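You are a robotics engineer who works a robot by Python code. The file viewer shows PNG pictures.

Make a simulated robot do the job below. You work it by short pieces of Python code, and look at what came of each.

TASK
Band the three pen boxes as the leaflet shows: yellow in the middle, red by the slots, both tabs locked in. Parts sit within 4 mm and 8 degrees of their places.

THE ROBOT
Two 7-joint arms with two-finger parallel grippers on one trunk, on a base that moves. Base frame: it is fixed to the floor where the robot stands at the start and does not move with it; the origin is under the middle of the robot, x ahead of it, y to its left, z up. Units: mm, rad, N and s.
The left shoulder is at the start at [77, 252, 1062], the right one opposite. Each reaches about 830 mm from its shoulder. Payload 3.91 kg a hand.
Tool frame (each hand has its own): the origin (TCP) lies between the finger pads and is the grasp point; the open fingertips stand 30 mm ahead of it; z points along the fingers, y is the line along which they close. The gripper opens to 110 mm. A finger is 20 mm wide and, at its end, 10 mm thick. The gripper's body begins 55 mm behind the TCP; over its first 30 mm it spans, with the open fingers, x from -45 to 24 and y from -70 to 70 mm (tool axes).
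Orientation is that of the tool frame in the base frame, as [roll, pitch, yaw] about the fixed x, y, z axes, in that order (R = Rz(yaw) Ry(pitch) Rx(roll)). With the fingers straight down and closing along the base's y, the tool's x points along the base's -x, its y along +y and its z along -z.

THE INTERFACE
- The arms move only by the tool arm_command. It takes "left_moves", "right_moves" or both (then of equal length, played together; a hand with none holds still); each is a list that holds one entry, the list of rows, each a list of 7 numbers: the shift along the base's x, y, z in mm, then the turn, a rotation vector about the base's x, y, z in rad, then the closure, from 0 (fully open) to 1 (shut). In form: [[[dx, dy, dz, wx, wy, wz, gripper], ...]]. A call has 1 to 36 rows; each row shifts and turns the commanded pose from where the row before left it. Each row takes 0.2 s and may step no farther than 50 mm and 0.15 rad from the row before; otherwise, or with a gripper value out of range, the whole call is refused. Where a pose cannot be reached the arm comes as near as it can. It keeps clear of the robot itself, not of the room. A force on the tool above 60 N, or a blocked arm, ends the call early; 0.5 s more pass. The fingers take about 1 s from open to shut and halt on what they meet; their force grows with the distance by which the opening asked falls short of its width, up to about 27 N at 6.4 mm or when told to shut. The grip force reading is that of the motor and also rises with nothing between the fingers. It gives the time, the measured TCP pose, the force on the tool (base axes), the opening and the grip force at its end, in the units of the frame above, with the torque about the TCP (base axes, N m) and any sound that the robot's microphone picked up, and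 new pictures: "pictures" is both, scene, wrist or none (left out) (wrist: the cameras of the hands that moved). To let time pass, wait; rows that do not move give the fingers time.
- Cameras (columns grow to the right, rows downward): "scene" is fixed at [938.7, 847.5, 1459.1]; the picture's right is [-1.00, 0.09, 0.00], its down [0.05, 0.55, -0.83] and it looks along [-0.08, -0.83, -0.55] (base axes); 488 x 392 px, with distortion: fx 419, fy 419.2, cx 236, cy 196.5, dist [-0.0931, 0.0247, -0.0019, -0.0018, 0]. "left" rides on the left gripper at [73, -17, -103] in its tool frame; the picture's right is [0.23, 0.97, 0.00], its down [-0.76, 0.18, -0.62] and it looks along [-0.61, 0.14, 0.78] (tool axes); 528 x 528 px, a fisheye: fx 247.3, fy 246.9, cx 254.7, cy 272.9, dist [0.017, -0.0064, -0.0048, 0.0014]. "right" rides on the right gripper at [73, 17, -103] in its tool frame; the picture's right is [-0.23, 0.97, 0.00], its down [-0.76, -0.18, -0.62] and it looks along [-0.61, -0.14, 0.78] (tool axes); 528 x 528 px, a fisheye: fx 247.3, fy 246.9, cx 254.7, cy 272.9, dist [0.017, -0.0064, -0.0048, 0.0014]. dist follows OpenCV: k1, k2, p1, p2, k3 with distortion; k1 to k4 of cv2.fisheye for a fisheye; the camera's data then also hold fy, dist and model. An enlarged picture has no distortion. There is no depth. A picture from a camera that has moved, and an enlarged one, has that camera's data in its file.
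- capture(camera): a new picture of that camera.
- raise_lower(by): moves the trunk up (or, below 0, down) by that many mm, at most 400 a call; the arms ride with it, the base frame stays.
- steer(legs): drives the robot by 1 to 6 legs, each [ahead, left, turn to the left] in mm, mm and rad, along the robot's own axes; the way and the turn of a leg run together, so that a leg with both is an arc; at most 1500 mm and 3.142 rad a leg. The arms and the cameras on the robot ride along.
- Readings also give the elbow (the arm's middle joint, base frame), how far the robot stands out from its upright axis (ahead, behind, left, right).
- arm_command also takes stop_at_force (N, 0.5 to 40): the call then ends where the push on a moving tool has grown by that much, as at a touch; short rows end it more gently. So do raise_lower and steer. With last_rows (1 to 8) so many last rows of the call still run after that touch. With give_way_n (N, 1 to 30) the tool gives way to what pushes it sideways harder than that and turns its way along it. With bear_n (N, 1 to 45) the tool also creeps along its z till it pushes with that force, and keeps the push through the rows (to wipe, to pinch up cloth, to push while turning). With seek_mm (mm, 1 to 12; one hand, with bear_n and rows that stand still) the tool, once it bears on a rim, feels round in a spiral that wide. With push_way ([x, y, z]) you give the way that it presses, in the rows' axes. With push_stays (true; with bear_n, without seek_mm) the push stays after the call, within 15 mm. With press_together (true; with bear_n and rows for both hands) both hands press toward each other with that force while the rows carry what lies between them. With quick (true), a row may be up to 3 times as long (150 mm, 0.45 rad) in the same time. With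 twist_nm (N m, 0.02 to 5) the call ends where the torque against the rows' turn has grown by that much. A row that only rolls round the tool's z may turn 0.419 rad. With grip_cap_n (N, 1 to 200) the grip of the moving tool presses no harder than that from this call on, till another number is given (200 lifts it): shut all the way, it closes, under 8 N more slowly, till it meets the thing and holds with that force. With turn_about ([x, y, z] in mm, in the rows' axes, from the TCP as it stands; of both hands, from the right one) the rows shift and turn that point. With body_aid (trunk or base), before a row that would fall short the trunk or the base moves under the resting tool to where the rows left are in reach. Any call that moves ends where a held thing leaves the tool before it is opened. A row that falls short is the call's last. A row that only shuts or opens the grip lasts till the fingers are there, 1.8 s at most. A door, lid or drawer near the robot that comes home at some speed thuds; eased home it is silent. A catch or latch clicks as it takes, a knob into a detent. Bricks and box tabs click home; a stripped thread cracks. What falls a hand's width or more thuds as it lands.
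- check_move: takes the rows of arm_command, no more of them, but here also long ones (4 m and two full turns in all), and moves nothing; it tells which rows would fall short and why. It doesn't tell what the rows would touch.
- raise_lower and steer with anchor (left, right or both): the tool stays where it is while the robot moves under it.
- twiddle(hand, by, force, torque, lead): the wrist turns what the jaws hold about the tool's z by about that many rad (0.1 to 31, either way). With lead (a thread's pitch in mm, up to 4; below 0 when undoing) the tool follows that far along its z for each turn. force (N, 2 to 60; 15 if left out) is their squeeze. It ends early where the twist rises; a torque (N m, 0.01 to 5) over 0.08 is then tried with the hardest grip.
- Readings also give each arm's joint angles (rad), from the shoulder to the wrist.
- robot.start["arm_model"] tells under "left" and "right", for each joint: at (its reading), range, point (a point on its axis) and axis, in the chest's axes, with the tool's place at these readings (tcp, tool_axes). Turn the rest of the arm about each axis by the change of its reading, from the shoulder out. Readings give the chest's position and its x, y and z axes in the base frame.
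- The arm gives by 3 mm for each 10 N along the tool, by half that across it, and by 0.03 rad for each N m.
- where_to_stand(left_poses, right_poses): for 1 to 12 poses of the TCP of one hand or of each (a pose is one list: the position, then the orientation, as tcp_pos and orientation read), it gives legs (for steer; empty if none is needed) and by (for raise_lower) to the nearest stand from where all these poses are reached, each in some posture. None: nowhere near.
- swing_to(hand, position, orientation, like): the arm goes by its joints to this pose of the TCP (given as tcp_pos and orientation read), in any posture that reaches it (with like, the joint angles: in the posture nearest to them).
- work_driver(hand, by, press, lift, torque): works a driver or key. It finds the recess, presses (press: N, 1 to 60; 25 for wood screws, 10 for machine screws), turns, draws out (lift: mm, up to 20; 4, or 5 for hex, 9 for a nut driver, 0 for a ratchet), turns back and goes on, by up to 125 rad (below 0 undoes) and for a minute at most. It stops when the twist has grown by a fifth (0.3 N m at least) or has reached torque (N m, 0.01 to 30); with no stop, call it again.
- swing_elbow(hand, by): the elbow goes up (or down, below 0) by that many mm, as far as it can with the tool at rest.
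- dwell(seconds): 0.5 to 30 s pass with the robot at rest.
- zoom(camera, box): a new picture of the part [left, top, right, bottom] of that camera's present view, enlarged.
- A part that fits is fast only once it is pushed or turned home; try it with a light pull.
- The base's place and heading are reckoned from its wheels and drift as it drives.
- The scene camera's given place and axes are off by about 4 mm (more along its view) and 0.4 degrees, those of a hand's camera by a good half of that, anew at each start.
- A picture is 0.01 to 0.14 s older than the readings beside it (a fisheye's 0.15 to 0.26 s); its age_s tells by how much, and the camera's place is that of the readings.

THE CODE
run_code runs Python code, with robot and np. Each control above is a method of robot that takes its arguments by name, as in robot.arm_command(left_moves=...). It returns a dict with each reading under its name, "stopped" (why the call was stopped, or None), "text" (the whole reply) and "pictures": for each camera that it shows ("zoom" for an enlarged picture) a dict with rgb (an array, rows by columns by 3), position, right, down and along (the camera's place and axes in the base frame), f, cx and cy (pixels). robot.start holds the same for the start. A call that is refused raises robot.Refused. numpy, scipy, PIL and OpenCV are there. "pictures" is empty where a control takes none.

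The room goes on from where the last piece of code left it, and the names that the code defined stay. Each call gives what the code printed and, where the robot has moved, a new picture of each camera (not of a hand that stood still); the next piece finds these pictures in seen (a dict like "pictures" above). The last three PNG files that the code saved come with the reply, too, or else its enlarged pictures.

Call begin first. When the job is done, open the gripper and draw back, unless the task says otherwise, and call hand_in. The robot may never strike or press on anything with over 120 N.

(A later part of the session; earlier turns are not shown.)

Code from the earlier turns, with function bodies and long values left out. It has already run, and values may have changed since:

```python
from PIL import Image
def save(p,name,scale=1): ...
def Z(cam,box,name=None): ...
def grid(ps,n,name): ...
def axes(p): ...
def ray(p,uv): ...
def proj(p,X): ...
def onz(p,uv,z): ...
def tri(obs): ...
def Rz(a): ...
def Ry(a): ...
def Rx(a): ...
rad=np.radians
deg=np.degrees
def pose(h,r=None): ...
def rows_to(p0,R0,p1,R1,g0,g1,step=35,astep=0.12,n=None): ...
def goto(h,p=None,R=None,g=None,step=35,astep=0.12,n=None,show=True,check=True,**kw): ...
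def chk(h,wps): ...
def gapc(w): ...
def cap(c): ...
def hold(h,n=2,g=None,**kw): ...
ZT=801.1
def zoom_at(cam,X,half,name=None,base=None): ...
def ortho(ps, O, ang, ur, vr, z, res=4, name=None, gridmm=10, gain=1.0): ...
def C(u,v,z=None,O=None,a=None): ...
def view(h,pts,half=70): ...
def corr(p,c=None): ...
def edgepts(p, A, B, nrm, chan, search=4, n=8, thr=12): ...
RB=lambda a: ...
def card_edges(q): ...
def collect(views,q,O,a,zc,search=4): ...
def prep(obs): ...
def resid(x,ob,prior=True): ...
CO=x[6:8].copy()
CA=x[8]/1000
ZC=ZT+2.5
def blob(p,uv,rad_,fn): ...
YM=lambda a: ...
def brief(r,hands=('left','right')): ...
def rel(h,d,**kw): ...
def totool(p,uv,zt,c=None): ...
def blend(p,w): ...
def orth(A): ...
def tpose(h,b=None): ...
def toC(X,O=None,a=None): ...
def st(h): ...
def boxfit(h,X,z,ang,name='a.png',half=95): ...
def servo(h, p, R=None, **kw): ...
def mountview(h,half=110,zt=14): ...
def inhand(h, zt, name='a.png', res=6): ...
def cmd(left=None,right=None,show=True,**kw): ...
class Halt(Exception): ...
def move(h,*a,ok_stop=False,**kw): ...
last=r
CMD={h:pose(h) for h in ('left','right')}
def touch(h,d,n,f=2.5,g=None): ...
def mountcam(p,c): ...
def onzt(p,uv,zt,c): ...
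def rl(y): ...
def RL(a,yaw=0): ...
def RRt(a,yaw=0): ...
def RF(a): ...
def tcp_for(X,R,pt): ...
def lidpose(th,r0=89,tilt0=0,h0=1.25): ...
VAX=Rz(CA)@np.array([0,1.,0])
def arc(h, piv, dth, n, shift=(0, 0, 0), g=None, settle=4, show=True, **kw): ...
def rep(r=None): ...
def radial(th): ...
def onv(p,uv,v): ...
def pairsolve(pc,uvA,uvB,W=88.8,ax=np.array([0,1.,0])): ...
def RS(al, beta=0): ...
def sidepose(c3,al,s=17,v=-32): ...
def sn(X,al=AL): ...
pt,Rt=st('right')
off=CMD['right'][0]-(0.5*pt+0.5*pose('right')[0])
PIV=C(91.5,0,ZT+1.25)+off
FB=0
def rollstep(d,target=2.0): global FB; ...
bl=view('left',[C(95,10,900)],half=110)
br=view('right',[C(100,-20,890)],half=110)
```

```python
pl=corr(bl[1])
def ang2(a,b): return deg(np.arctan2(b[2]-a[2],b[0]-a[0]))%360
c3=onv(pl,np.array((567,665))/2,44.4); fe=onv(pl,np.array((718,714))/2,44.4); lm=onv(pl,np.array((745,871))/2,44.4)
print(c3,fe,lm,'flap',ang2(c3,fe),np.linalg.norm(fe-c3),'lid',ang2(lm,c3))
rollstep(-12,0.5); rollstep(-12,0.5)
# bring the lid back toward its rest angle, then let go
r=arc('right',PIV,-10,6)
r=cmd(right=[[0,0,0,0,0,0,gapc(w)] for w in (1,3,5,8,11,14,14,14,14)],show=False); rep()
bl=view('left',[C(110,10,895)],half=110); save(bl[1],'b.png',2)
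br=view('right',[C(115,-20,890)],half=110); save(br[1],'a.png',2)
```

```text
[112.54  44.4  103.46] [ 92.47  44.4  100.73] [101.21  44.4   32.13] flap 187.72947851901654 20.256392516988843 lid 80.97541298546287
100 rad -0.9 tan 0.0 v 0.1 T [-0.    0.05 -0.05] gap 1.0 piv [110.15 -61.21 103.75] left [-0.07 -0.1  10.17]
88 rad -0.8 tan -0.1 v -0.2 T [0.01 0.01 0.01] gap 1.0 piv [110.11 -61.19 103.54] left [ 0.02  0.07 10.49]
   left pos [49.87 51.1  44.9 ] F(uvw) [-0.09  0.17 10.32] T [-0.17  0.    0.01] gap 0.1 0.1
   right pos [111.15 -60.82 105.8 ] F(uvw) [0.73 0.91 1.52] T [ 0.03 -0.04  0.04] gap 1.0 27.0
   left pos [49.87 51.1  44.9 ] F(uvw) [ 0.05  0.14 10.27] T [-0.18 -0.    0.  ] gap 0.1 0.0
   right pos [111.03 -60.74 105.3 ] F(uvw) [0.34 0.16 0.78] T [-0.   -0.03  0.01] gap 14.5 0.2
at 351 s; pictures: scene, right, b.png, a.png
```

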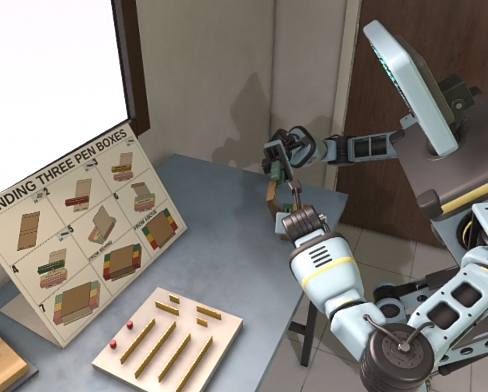

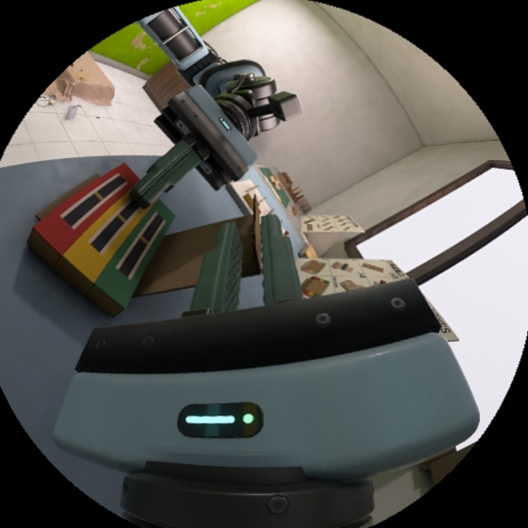

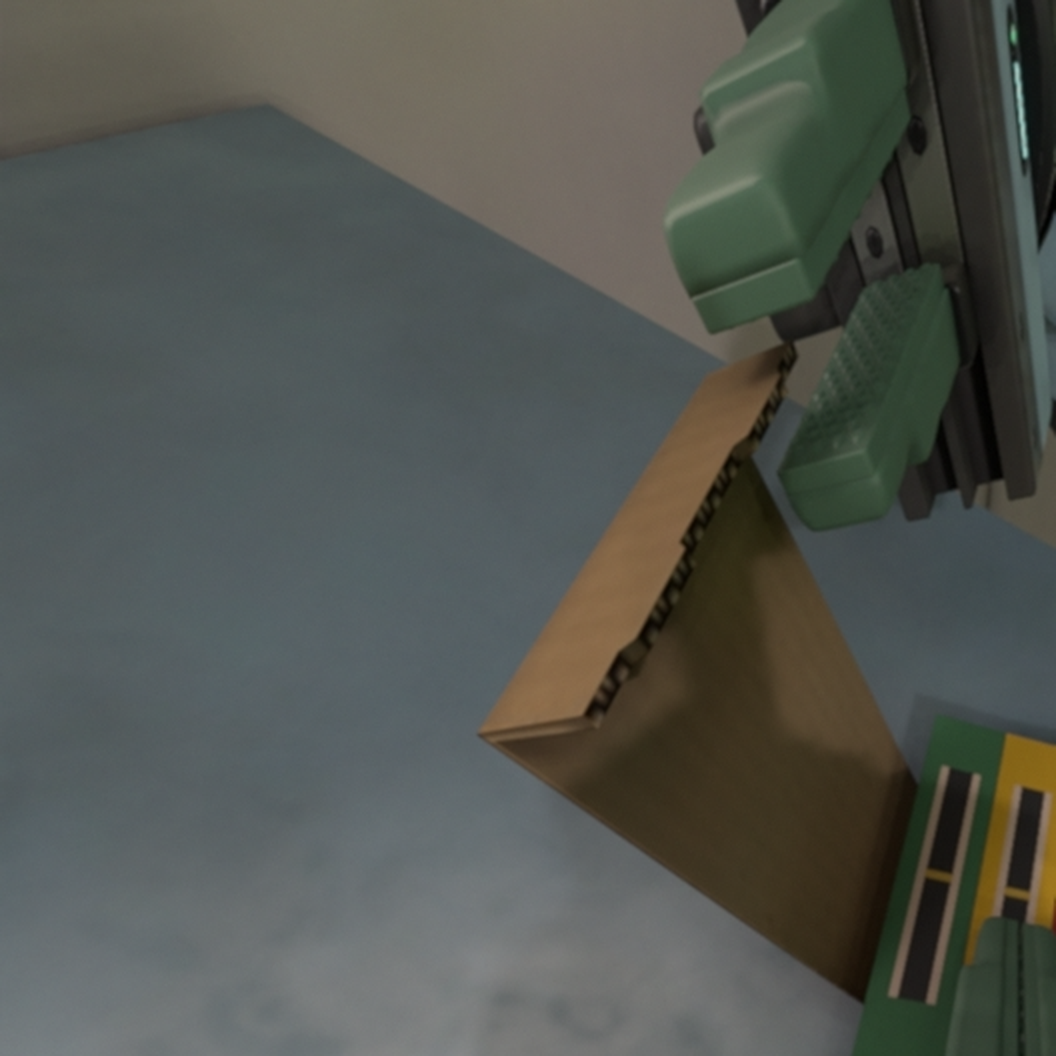

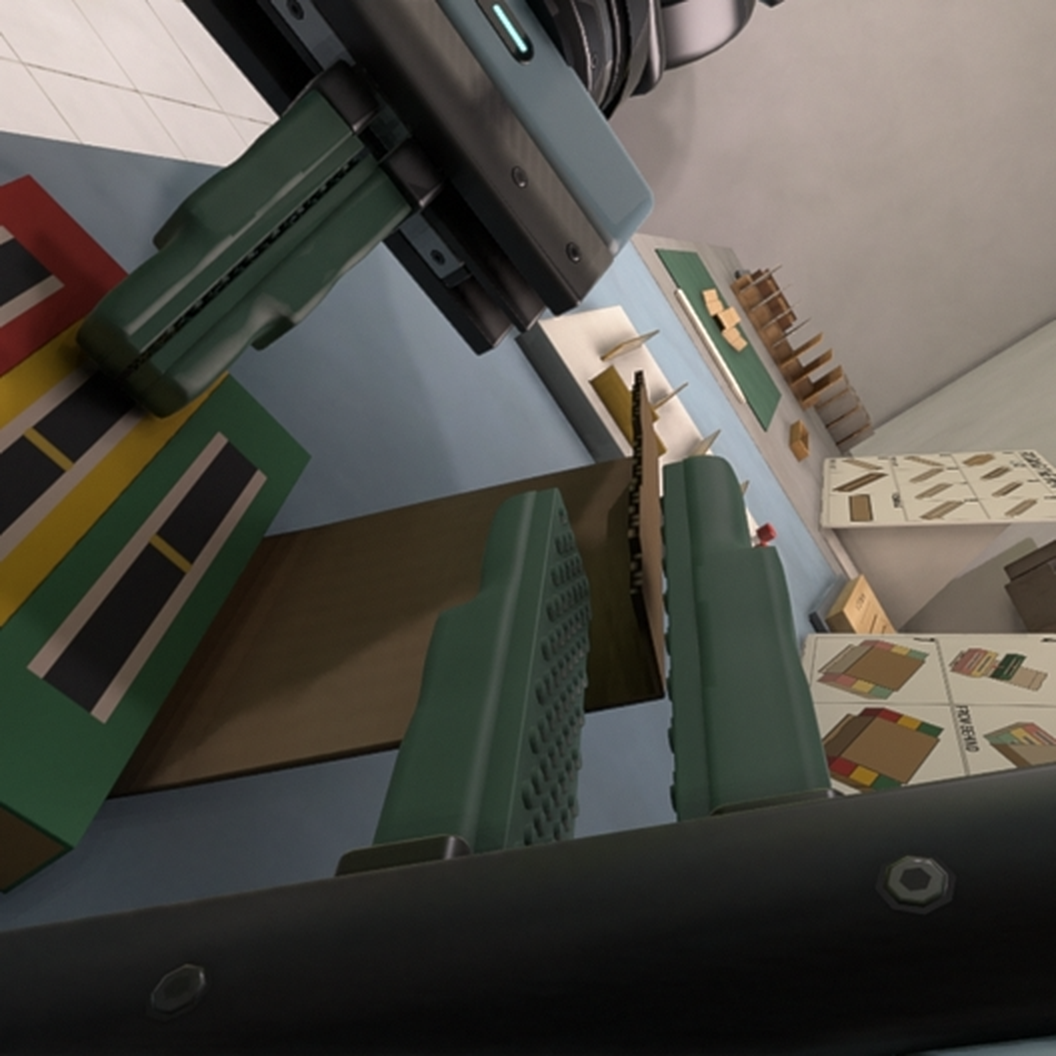

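```python
pl=corr(bl[1]); pr=corr(br[1])
c3=onv(pl,np.array((479,734))/2,44.4); fe=onv(pl,np.array((585,715))/2,44.4); lm=onv(pl,np.array((800,961))/2,44.4)
print('L',c3,fe,lm,'flap',ang2(c3,fe),np.linalg.norm(fe-c3),'lid',ang2(lm,c3),'bend',ang2(c3,fe)-ang2(lm,c3))
c3r=onv(pr,np.array((664,697))/2,-44.4); fer=onv(pr,np.array((643,596))/2,-44.4); lmr=onv(pr,np.array((250,773))/2,-44.4)
print('R',c3r,fer,lmr,'flap',ang2(c3r,fer),np.linalg.norm(fer-c3r),'lid',ang2(lmr,c3r),'bend',ang2(c3r,fer)-ang2(lmr,c3r))
s=Z('scene',[250,165,300,205],'c.png')
```

```text
L [134.69  44.4   97.1 ] [116.49  44.4  105.63] [108.29  44.4   32.56] flap 154.88588417392933 20.09439429743044 lid 67.75707016533813 bend 87.12881400859119
R [130.82 -44.4  100.1 ] [113.68 -44.4  108.21] [104.19 -44.4   35.42] flap 154.66939565494386 18.967661043369144 lid 67.6161809017623 bend 87.05321475318155
at 351 s; pictures: c.png
```

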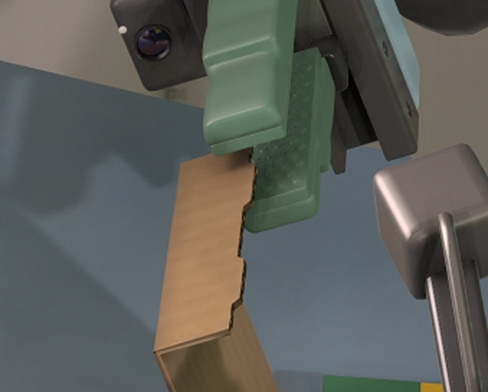

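```python
r=rel('right',VAX*-50,step=10,show=False)
r=rel('right',[0,0,30],step=15,show=False)
R2=RRt(45)
def cornerpose(u,h,v=0,R=None):
    R=R2 if R is None else R
    return tcp_for(C(u,v,ZT+h),R,[-10,-10,30])
def lidpt(th,r=70): return 91.3+r*np.cos(rad(th))+1.25*np.sin(rad(th)),22.75+r*np.sin(rad(th))-1.25*np.cos(rad(th))
r=chk('right',[(cornerpose(152,110,-80),R2),(cornerpose(152,85),R2)]+[(cornerpose(*lidpt(t)),R2) for t in (90,110,130,140)])
r=move('right',cornerpose(152,115,-85),R2,g=1.0,step=15,astep=0.1)
# left hand: from the yellow box to the red one
r=rel('left',[0,0,10],step=3,show=False)
r=rel('left',Rz(CA)@[-26,2,0],step=7,show=False); st('left')
touch('left',[0,0,-1],14,f=2.5)
for i in range(10):
    r=cmd(left=[[0,0,-0.7,0,0,0,1.0]]+[[0,0,0,0,0,0,1.0]]*4,show=False); f=np.array(r['left_mean force'])
    if f[2]>7: break
rep()
r=chk('right',[(cornerpose(152,85),R2)]+[(cornerpose(*lidpt(t)),R2) for t in (90,110,130,140)])
```

```text
every row is in reach
t 356.8 stopped: None
  right [ 784.2 -125.5  947. ] [-3.136, -0.783, 1.339] err [-0.21  0.43  2.62] [-0.08  0.25 -0.27] F [0.17 0.24 0.04] T [0.03 0.   0.02] gap 0.0 gf 19.1
   left card frame: cam [25.71 52.13 47.95] read [25.22 51.76 49.2 ] cmd [23.17 52.12 48.3 ] angerr [-0.03  0.06  0.26]
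touch: stopped in row 7 (left hand): the force on the tool changed 
t 362.4 stopped: None
  left [683.1  53.1 845.3] [3.14, -0.959, -1.787] err [0. 0. 0.] [0.06 0.04 0.32] F [-0.18 -0.04  0.86] T [0.   0.   0.01] gap 0.1 gf 0.0
   left pos [24.57 53.26 43.1 ] F(uvw) [ 0.04 -0.16  8.31] T [-0.13  0.   -0.01] gap 0.1 0.1
   right pos [161.82 -98.85 145.8 ] F(uvw) [-0.   -0.26 -0.14] T [0.02 0.01 0.  ] gap 0.0 18.7
every row is in reach
at 369 s; pictures: scene, right, left
```

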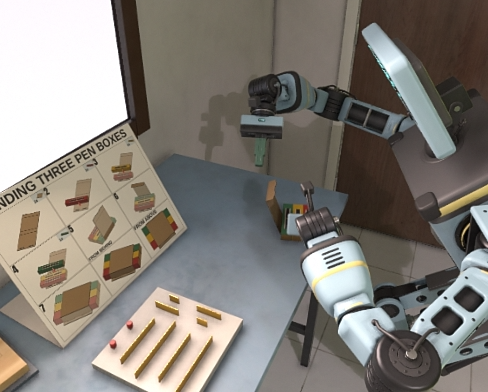

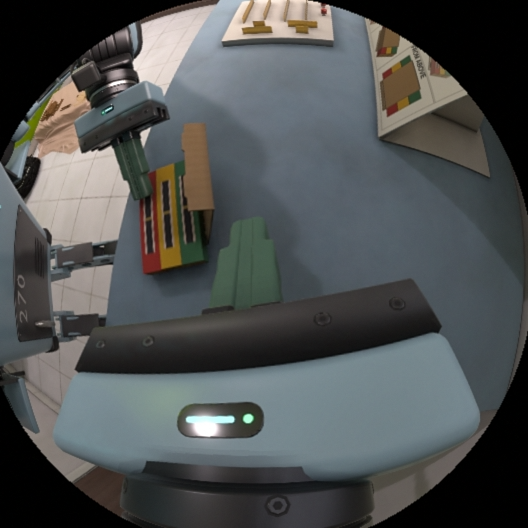

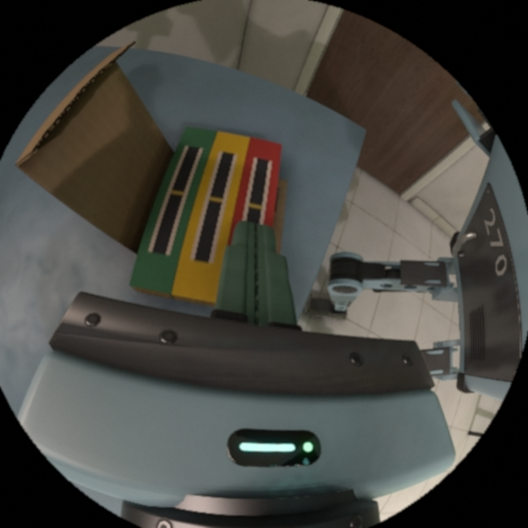

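```python
r=move('right',cornerpose(152,85,0),R2,step=12,show=False); st('right')
vl=view('left',[C(30,0)],half=90)
o1=ortho([corr(p) for p in vl],CO,CA,(-15,110),(-80,80),ZC+19,4,None,gain=1.3)
o2=ortho([corr(p) for p in vl],CO,CA,(-15,110),(-80,80),ZC,4,None,gain=1.3)
Image.fromarray(np.vstack([o1,o2])).save('a.png')
```

```text
right card frame: cam [161.01 -12.81 115.38] read [162.3  -13.73 114.5 ] cmd [162.   -14.14 113.28] angerr [-0.06  0.25 -0.31]
at 371 s; pictures: scene, right, a.png
```

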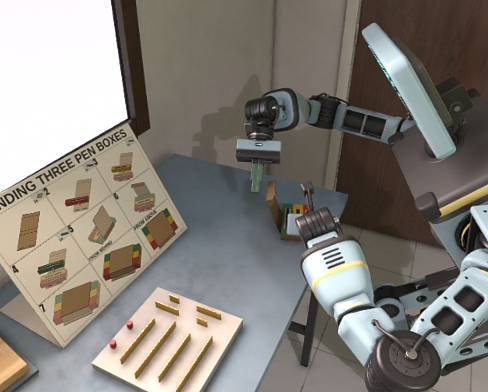

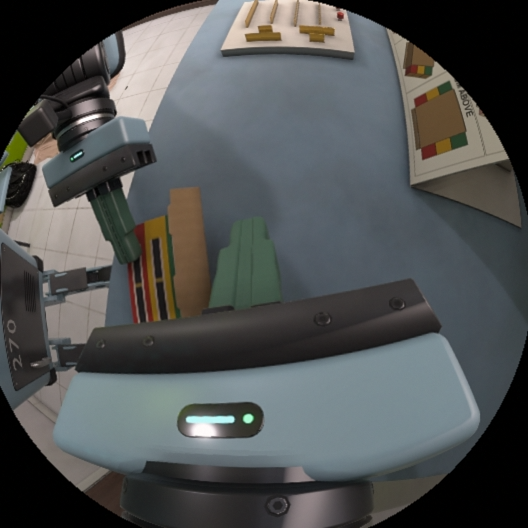

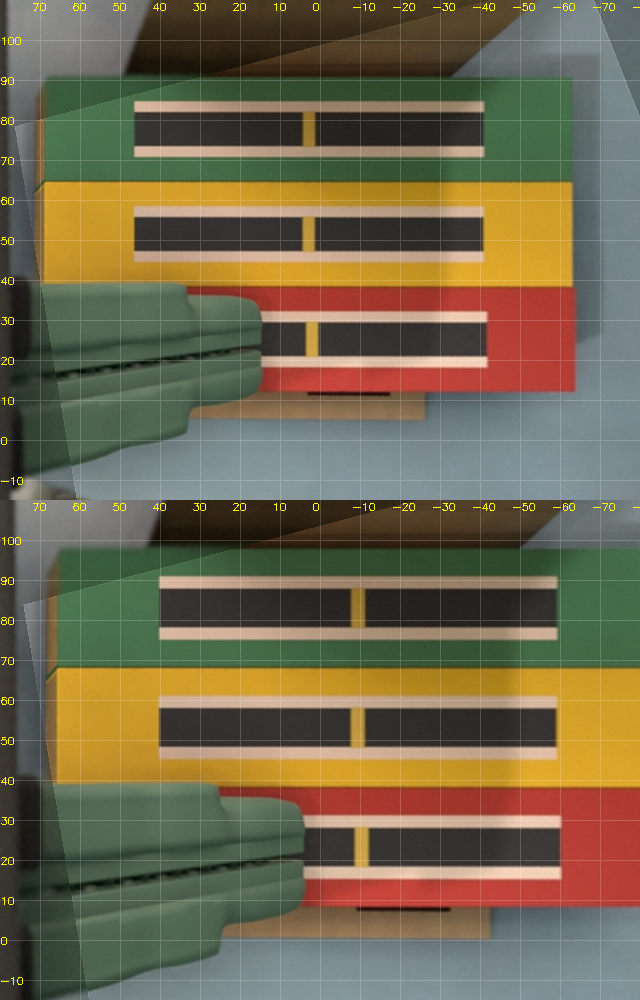

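```python
def pushto(u,h,v=0,step=4,R=None):
    r=move('right',cornerpose(u,h,v,R),R if R is not None else R2,step=step,settle=4,show=False)
    f=Rz(CA).T@np.array(r['right_mean force']); fl=Rz(CA).T@np.array(r['left_mean force'])
    print('corner (%.1f,%.1f)'%(u,h),'F',f,'left',fl,[l for l in r['text'].split('\n') if 'sound' in l or 'click' in l or 'hear' in l])
    if np.linalg.norm(f)>15: raise Halt('force')
    return r
pushto(125,88); pushto(105,91); pushto(*lidpt(90))
for t in (100,110,120,130): pushto(*lidpt(t))
s=Z('scene',[255,165,335,229],'c.png')
bl=view('left',[C(55,10,865)],half=130); save(bl[1],'b.png',2)
```

```text
corner (125.0,88.0) F [-0.05  0.15  0.08] left [ 0.16 -0.31  8.36] []
corner (105.0,91.0) F [ 0.22 -0.09  0.25] left [-0.2  -0.2   8.44] []
corner (92.5,92.8) F [ 0.3   0.07 -0.17] left [0.16 0.09 8.65] []
corner (80.4,91.9) F [ 0.4   0.14 -0.15] left [-0.04 -0.06  8.81] []
corner (68.5,89.0) F [ 0.82 -0.23 -0.04] left [-0.19 -0.04  8.52] []
corner (57.4,84.0) F [ 0.96  0.17 -0.12] left [ 0.07 -0.15  8.69] []
corner (47.3,77.2) F [0.51 0.02 1.07] left [0.08 0.19 8.57] []
at 384 s; pictures: scene, right, c.png, b.png
```

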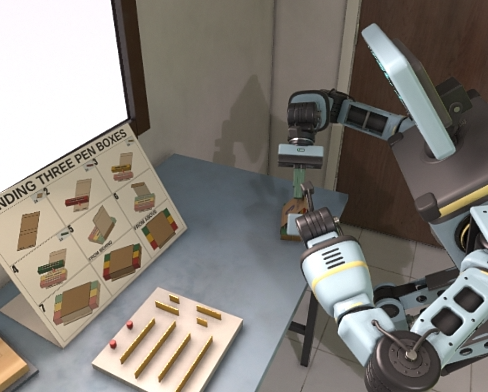

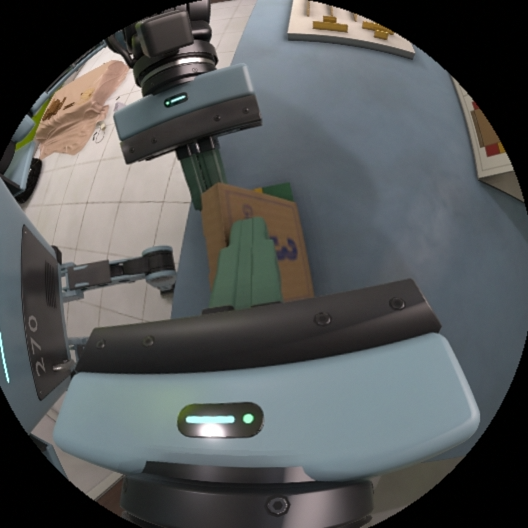

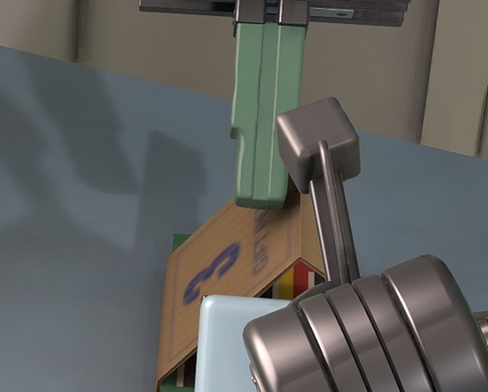

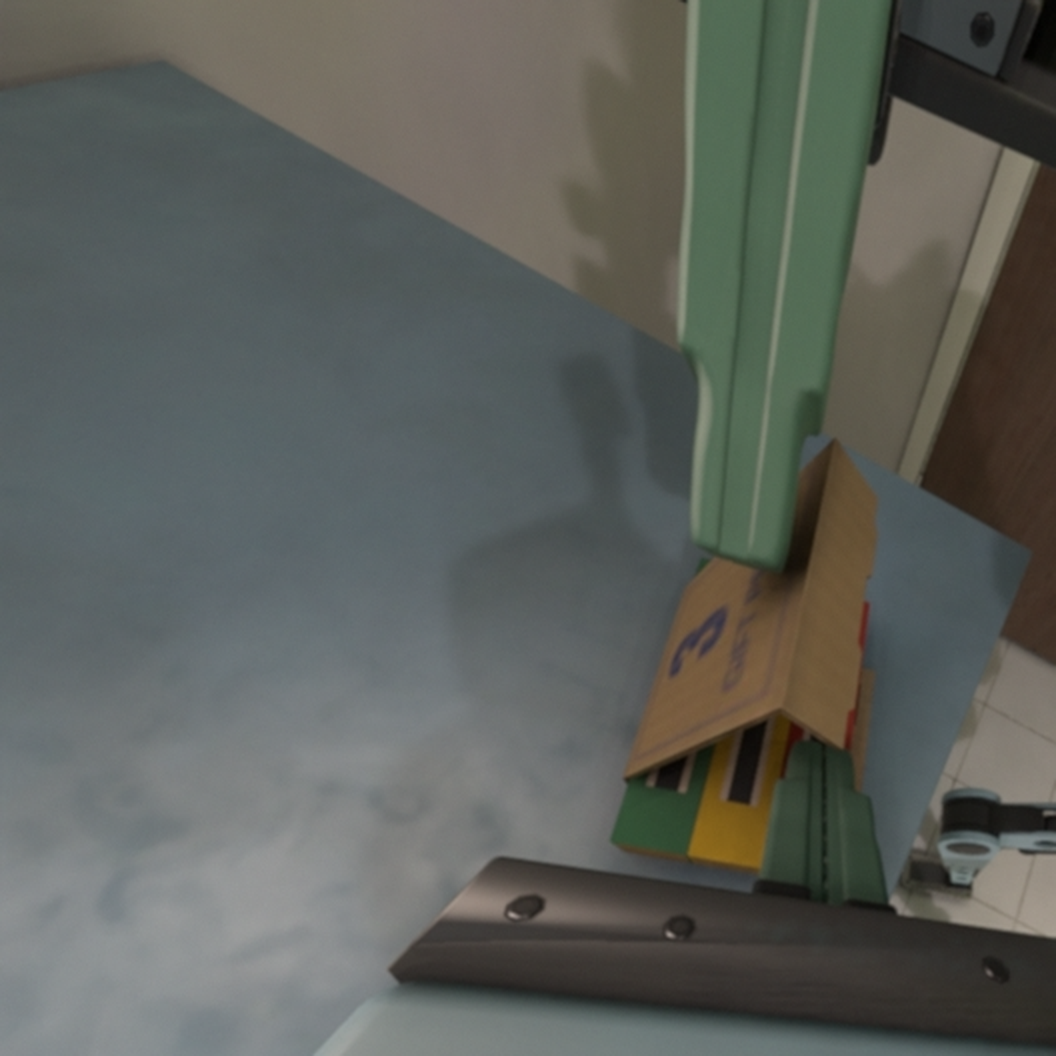

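```python
pushto(*lidpt(135)); pushto(*lidpt(140))
bl=view('left',[C(50,30,850)],half=80); save(bl[1],'b.png',2)
for i in range(8):
    r=cmd(left=[[0,0,1.0,0,0,0,1.0]]+[[0,0,0,0,0,0,1.0]]*3,show=False); f=np.array(r['left_mean force'])
    if f[2]<0.6: break
r=cmd(left=[[*(VAX*2+[0,0,2]).tolist(),0,0,0,1.0]]*2+[[*(VAX*5+[0,0,2]).tolist(),0,0,0,1.0]]*8+[[0,0,0,0,0,0,1.0]]*3,show=False); rep()
bl=view('left',[C(50,20,840)],half=110); save(bl[1],'a.png',2)
```

```text
corner (42.7,73.1) F [0.27 0.16 0.91] left [ 0.12 -0.22  8.27] []
corner (38.5,68.7) F [0.24 0.66 0.86] left [-0.02 -0.26  8.52] []
   left pos [22.91 98.1  64.7 ] F(uvw) [ 0.18  0.07 -0.04] T [0.01 0.01 0.01] gap 0.1 0.1
   right pos [ 47.97 -13.73  98.1 ] F(uvw) [ 0.38 -0.41  0.23] T [-0.01 -0.02 -0.02] gap 0.0 18.9
at 393 s; pictures: scene, right, left, b.png, a.png
```

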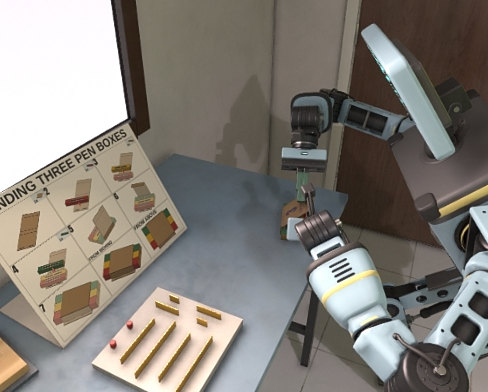

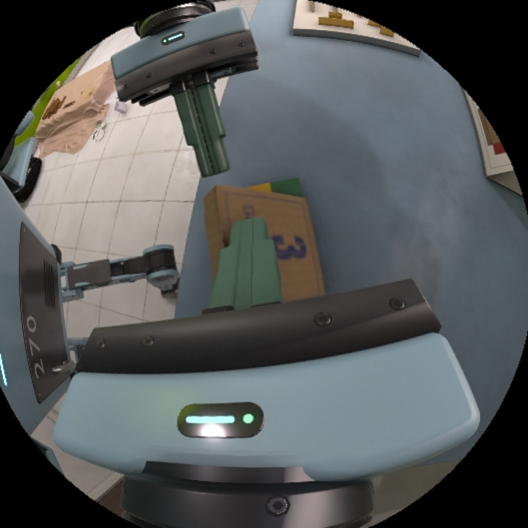

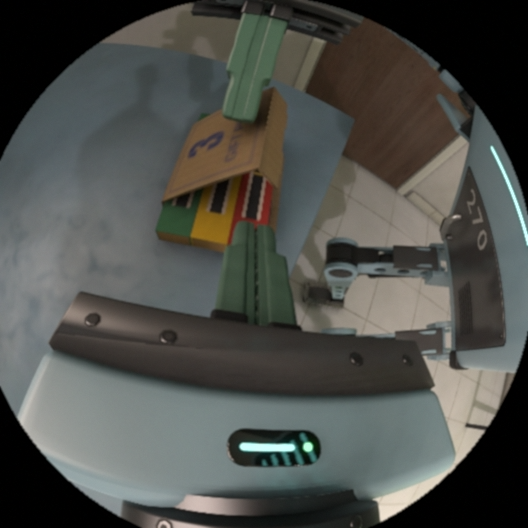

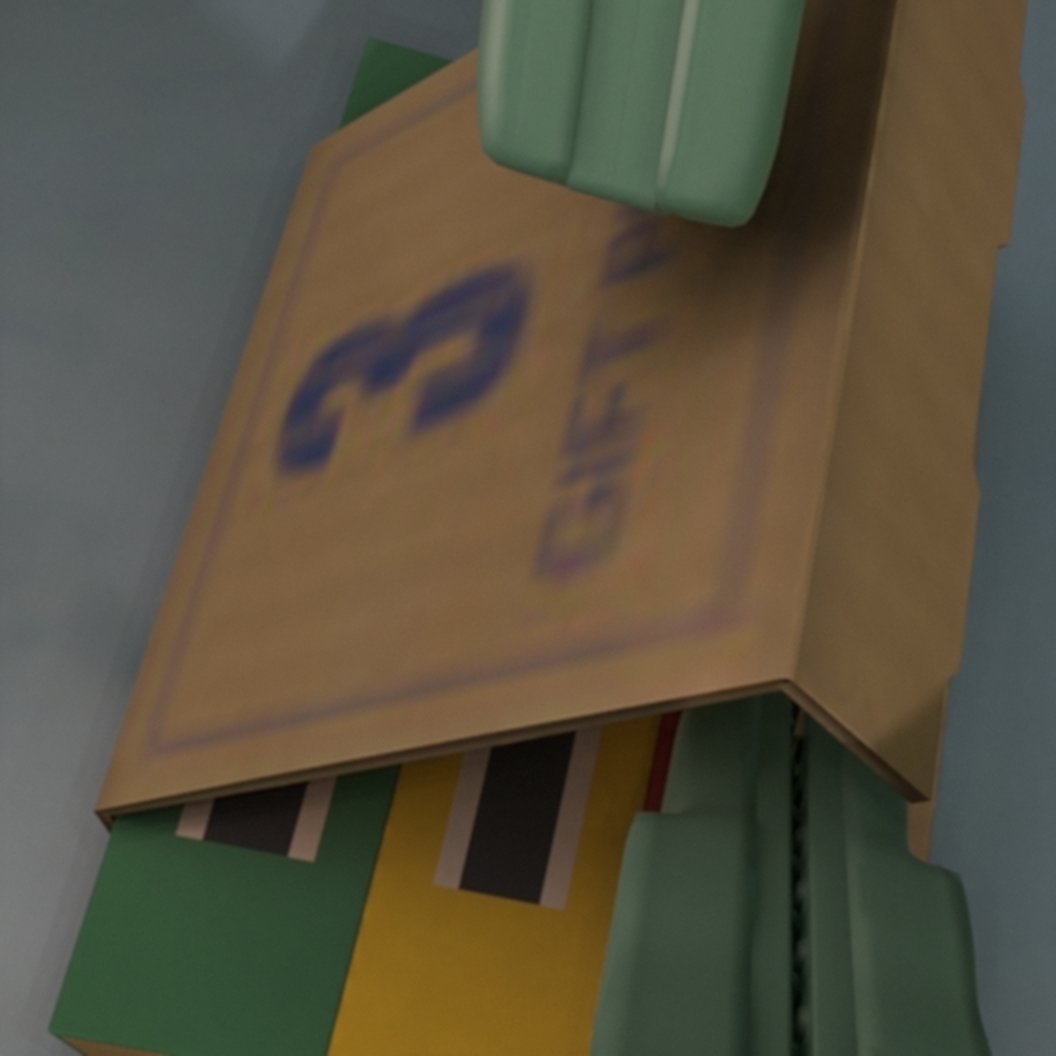

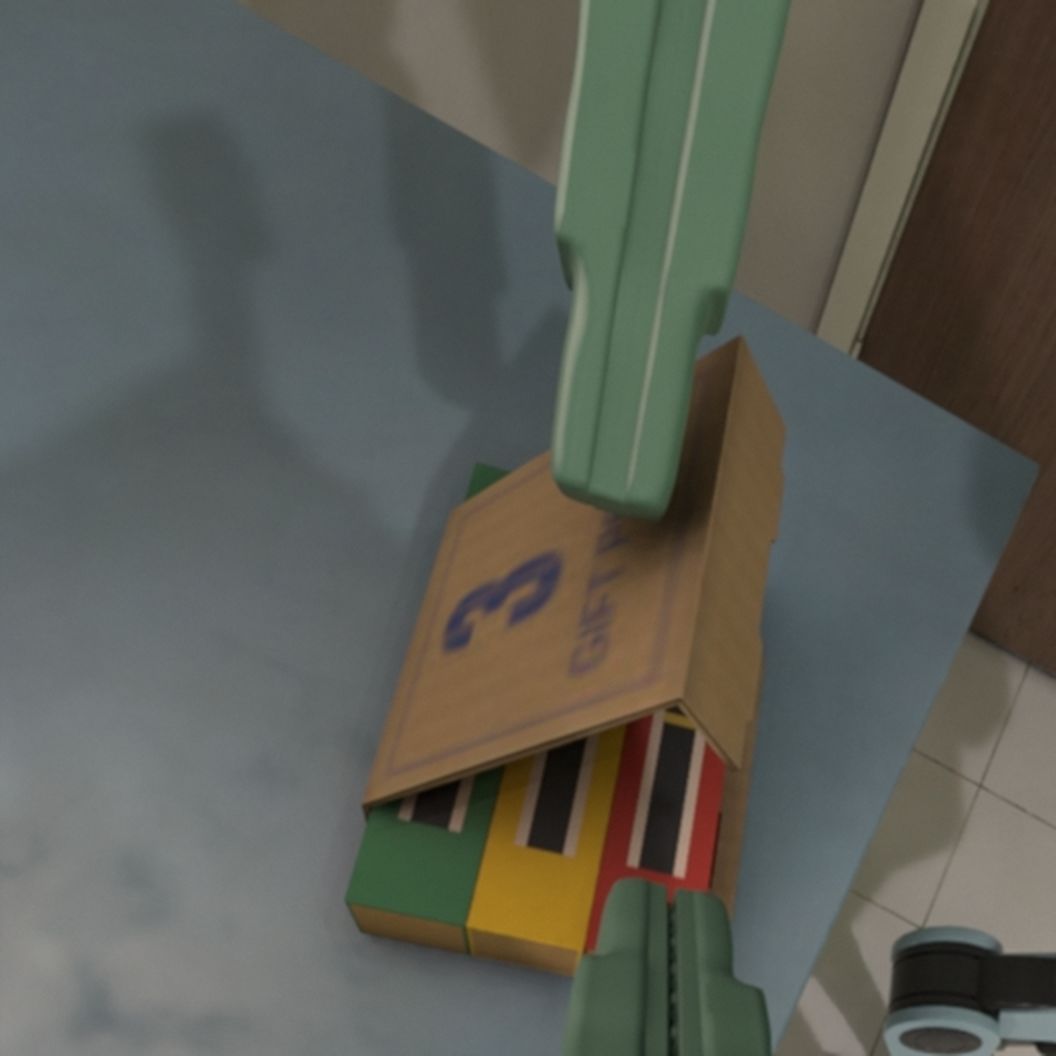

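```python
R3=RL(60); pe=tcp_for(C(-42,40,ZT+30),R3,[0,0,30])
r=chk('left',[(tcp_for(C(-42,75,ZT+45),R3,[0,0,30]),R3),(pe,R3)])
assert 'every row' in r['text']
r=move('left',tcp_for(C(-42,75,ZT+45),R3,[0,0,30]),R3,step=12,show=False); r=move('left',pe,R3,step=10); st('left')
for t in (147,154,160,165): pushto(*lidpt(t))
bl=view('left',[C(15,15,815)],half=60); save(bl[1],'a.png',2)
s=Z('scene',[265,190,335,246],'c.png')
```

```text
every row is in reach
t 396.5 stopped: None
  left [620.8  79.9 845.6] [3.135, -1.047, -1.787] err [-1.19 -0.33 -0.5 ] [0.05 0.18 0.07] F [ 0.27  0.12 -0.27] T [-0.01 -0.05  0.  ] gap 0.1 gf 0.0
   left card frame: cam [-42.73  67.74  45.17] read [-43.09  65.39  44.5 ] cmd [-42.    65.98  45.  ] angerr [0.01 0.3  0.07]
corner (33.3,61.9) F [-0.03  0.24  1.05] left [0.03 0.3  0.15] []
corner (28.9,54.6) F [ 0.04 -0.2   0.5 ] left [-0.04 -0.07  0.07] []
corner (25.9,47.9) F [ 0.04 -0.23  0.61] left [ 0.3  -0.05 -0.17] []
corner (24.0,42.1) F [0.05 0.6  0.46] left [-0.09  0.03 -0.12] []
at 403 s; pictures: scene, right, left, a.png, c.png
```

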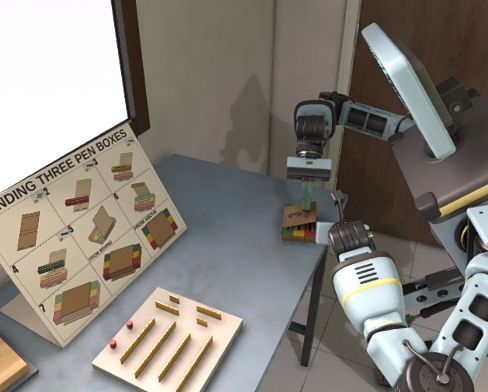

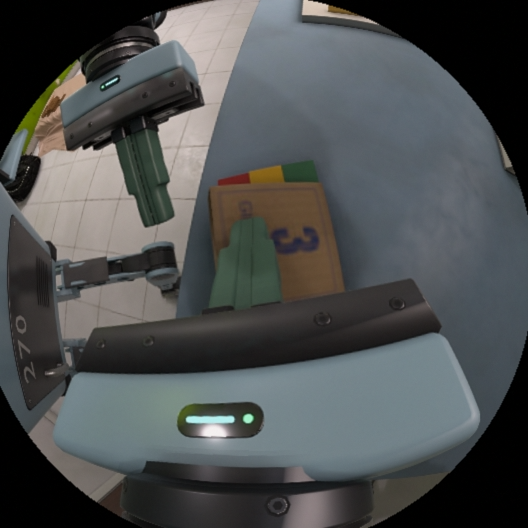

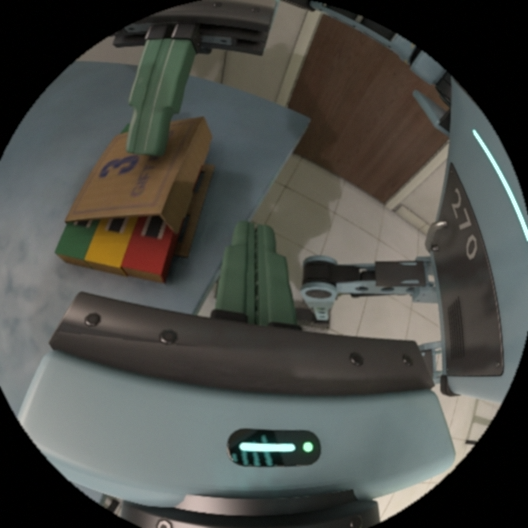

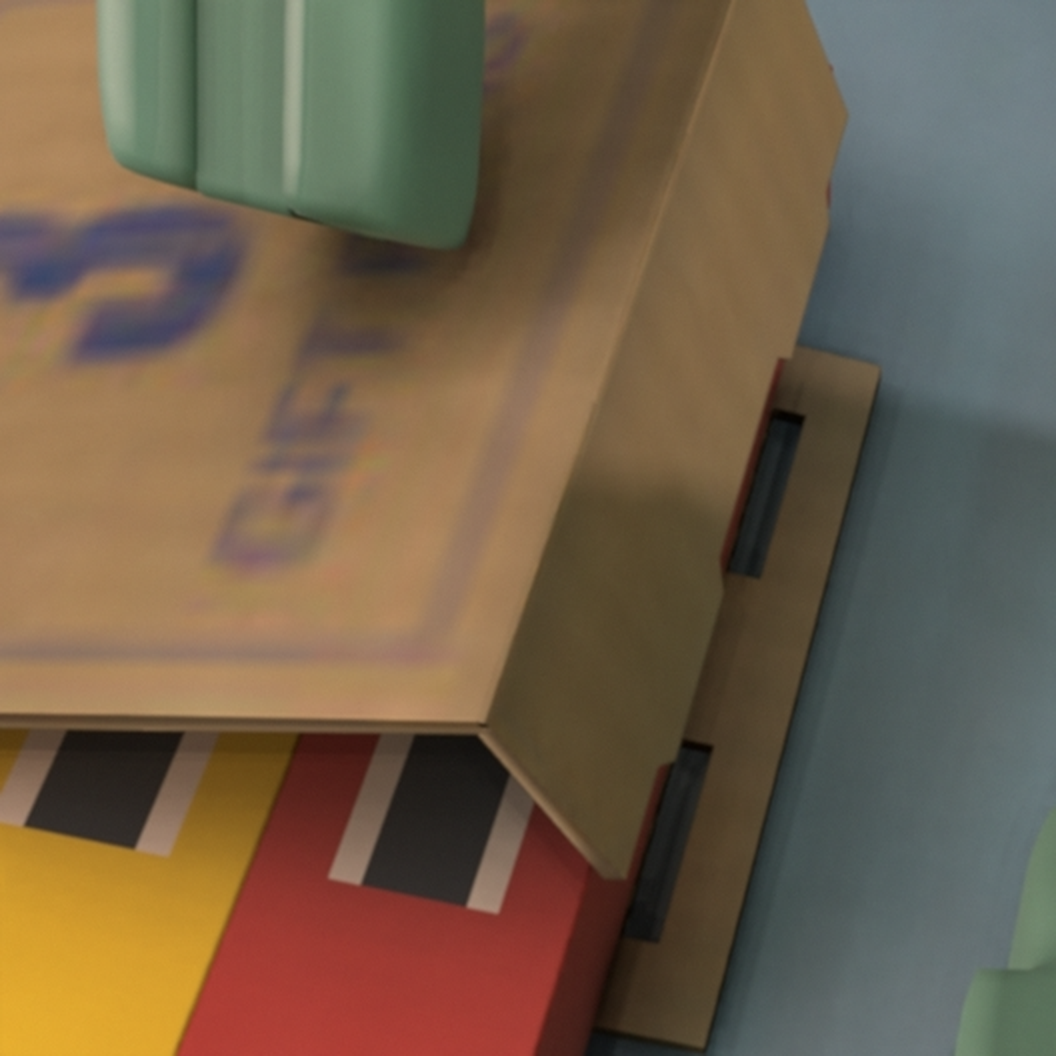

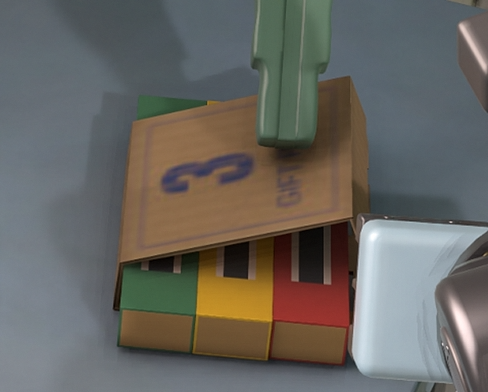

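```python
pl=corr(bl[1])
def onh(p,uv,h): return toC(onz(p,uv,ZT+h))
lc=onh(pl,np.array((707,1047))/2,2.5); print('lip L',lc,'lip R',onh(pl,np.array((879,367))/2,2.5))
for n,uv in (('slot L out a',(657,942)),('slot L out b',(712,745)),('slot R out a',(760,578)),('slot R out b',(804,417)),('slot R in b',(775,410))): print(n,onh(pl,np.array(uv)/2,2.5)-[lc[0],0,0])
c3=onv(pl,np.array((486,724))/2,lc[1]); fe=onv(pl,np.array((625,878))/2,lc[1]); lm=onv(pl,np.array((2,713))/2,lc[1])
print(c3-[lc[0],0,0],fe-[lc[0],0,0],'flap',ang2(c3,fe),np.linalg.norm(fe-c3),'lid',ang2(lm,c3))
for t in (170,174): pushto(*lidpt(t),step=2)
bl=view('left',[C(12,15,810)],half=55); save(bl[1],'a.png',2)
s=Z('scene',[270,200,330,248],'c.png')
```

```text
lip L [-4.61 49.5   2.5 ] lip R [ -5.49 -39.35   2.5 ]
slot L out a [ 7.01 39.43  2.5 ]
slot L out b [ 6.65 15.9   2.5 ]
slot R out a [ 6.18 -6.15  2.5 ]
slot R out b [  5.92 -29.42   2.5 ]
slot R in b [  9.2  -29.41   2.5 ]
[12.82 49.5  51.27] [ 5.02 49.5  33.13] flap 246.71529652723024 19.74899929055714 lid 161.5411433769642
corner (22.6,36.1) F [-0.63  0.09  0.67] left [ 0.14  0.22 -0.13] []
corner (21.8,31.3) F [-0.34 -0.05  0.48] left [0.2  0.17 0.05] []
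at 406 s; pictures: scene, right, a.png, c.png
```

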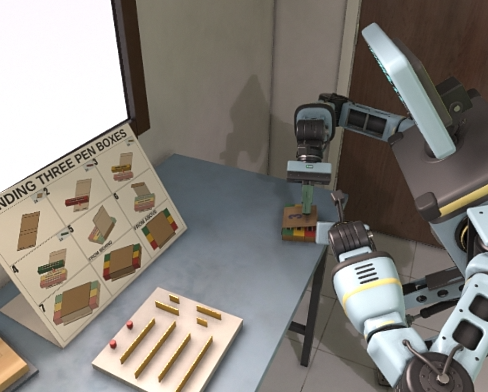

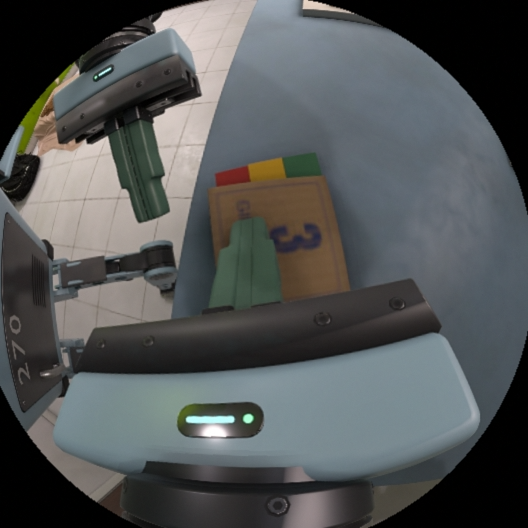

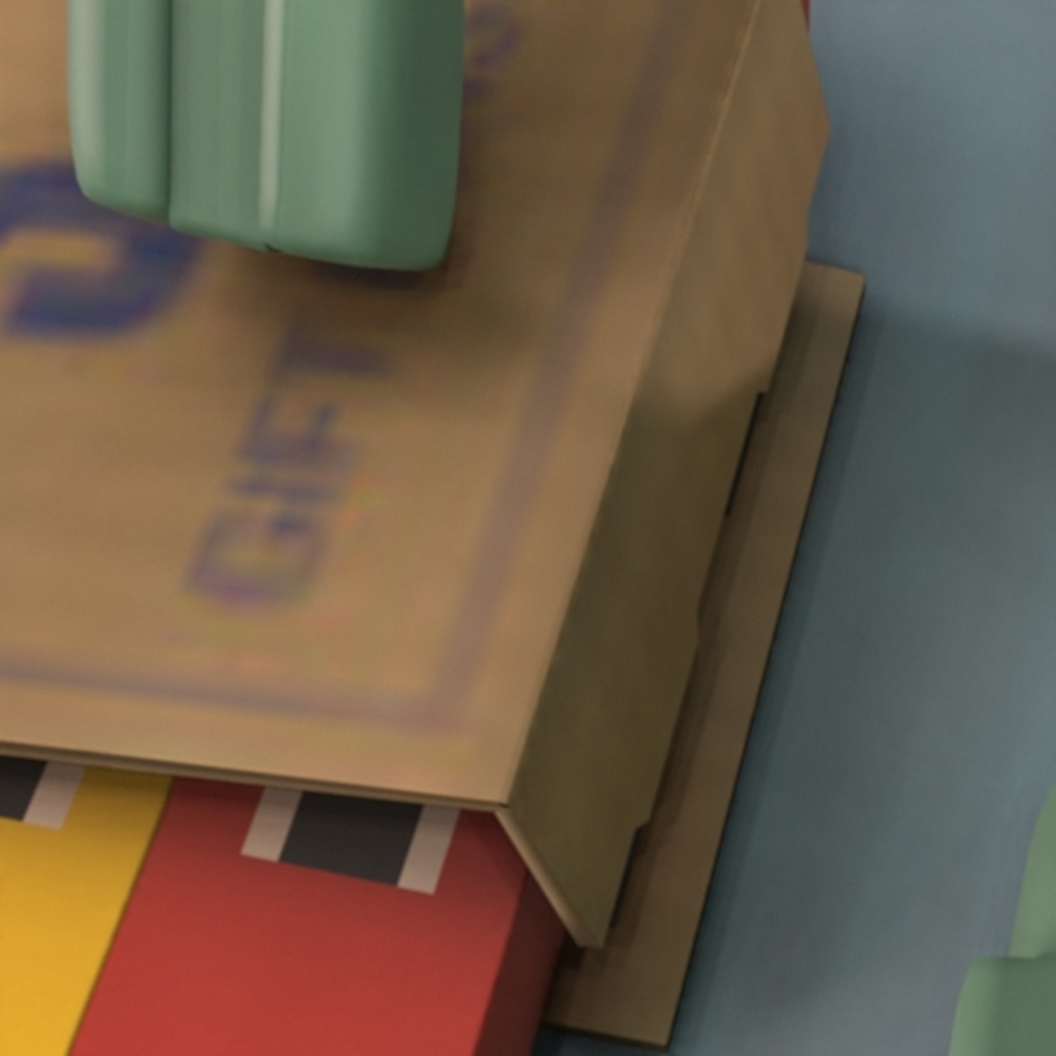

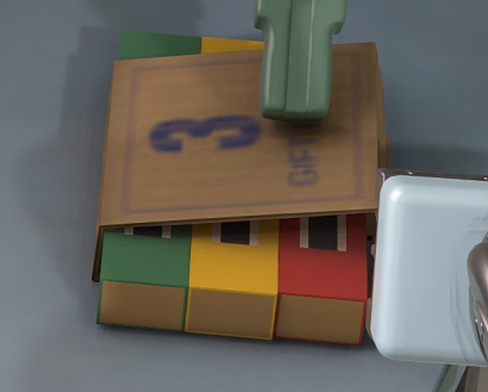

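```python
pl=corr(bl[1])
lc=onh(pl,np.array((668,1046))/2,2.5); print('lip L',lc,'lip R',onh(pl,np.array((864,275))/2,2.5))
c3=onv(pl,np.array((503,804))/2,lc[1]); fe=onv(pl,np.array((604,947))/2,lc[1]); fi=onv(pl,np.array((583,946))/2,lc[1]); lm=onv(pl,np.array((2,742))/2,lc[1])
print(c3-[lc[0],0,0],fe-[lc[0],0,0],fi-[lc[0],0,0],'flap',ang2(c3,fe),np.linalg.norm(fe-c3),'lid',ang2(lm,c3))
bl2=view('left',[C(85,45,815)],half=45); save(bl2[1],'b.png',2)
s=Z('scene',[272,222,300,244],'c.png')
```

```text
lip L [-4.49 49.54  2.5 ] lip R [ -5.44 -39.58   2.5 ]
[ 9.32 49.54 38.27] [ 4.08 49.54 19.3 ] [ 5.71 49.54 18.77] flap 254.52583947451342 19.67568103012726 lid 170.99693840710214
at 406 s; pictures: b.png, c.png
```

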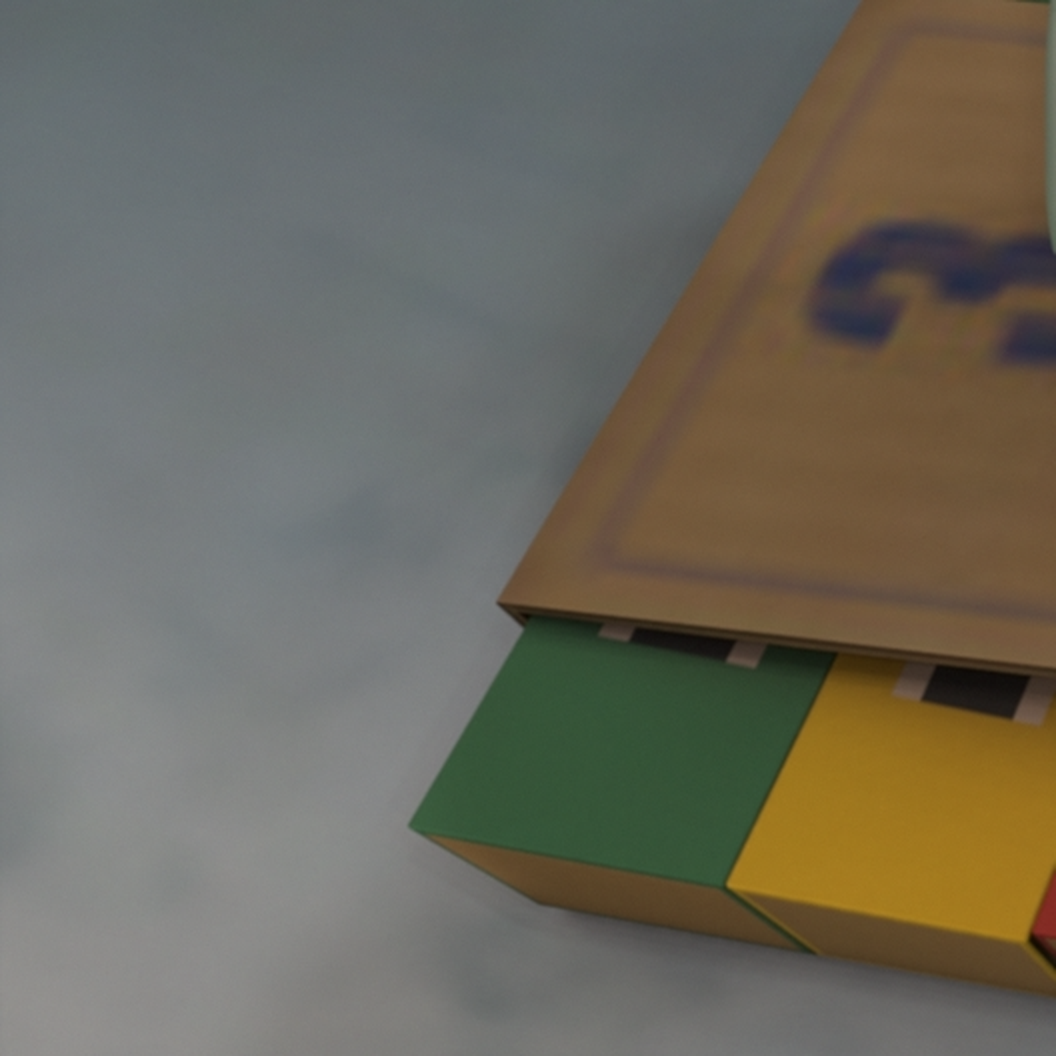

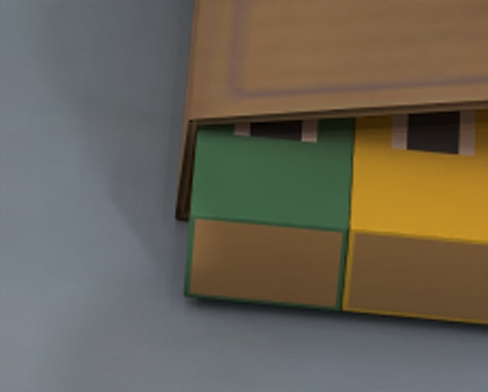

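```python
s_=touch('right',[0,0,-1],12,f=2.0); rep(); st('right')
bl=view('left',[C(5,15,806)],half=50); save(bl[1],'a.png',2)
s=Z('scene',[270,200,330,248],'c.png')
```

```text
touch: stopped in row 12 (right hand): the force on the tool change
t 409.8 stopped: None
  right [675.1 -12.4 851.7] [-3.136, -0.783, 1.338] err [0. 0. 0.] [-0.08  0.25 -0.33] F [-0.17  0.25  0.79] T [-0.01 -0.01 -0.02] gap 0.0 gf 19.0
   left pos [-43.09  65.39  44.5 ] F(uvw) [0.47 0.2  0.17] T [0.02 0.02 0.  ] gap 0.1 0.1
   right pos [ 30.28 -12.61  50.6 ] F(uvw) [-0.22  0.21  0.79] T [-0.01 -0.01 -0.02] gap 0.0 19.0
   right card frame: cam [ 28.76 -12.65  51.53] read [ 30.28 -12.61  50.6 ] cmd [ 30.28 -12.61  50.6 ] angerr [-0.09  0.22 -0.25]
at 410 s; pictures: scene, right, a.png, c.png
```

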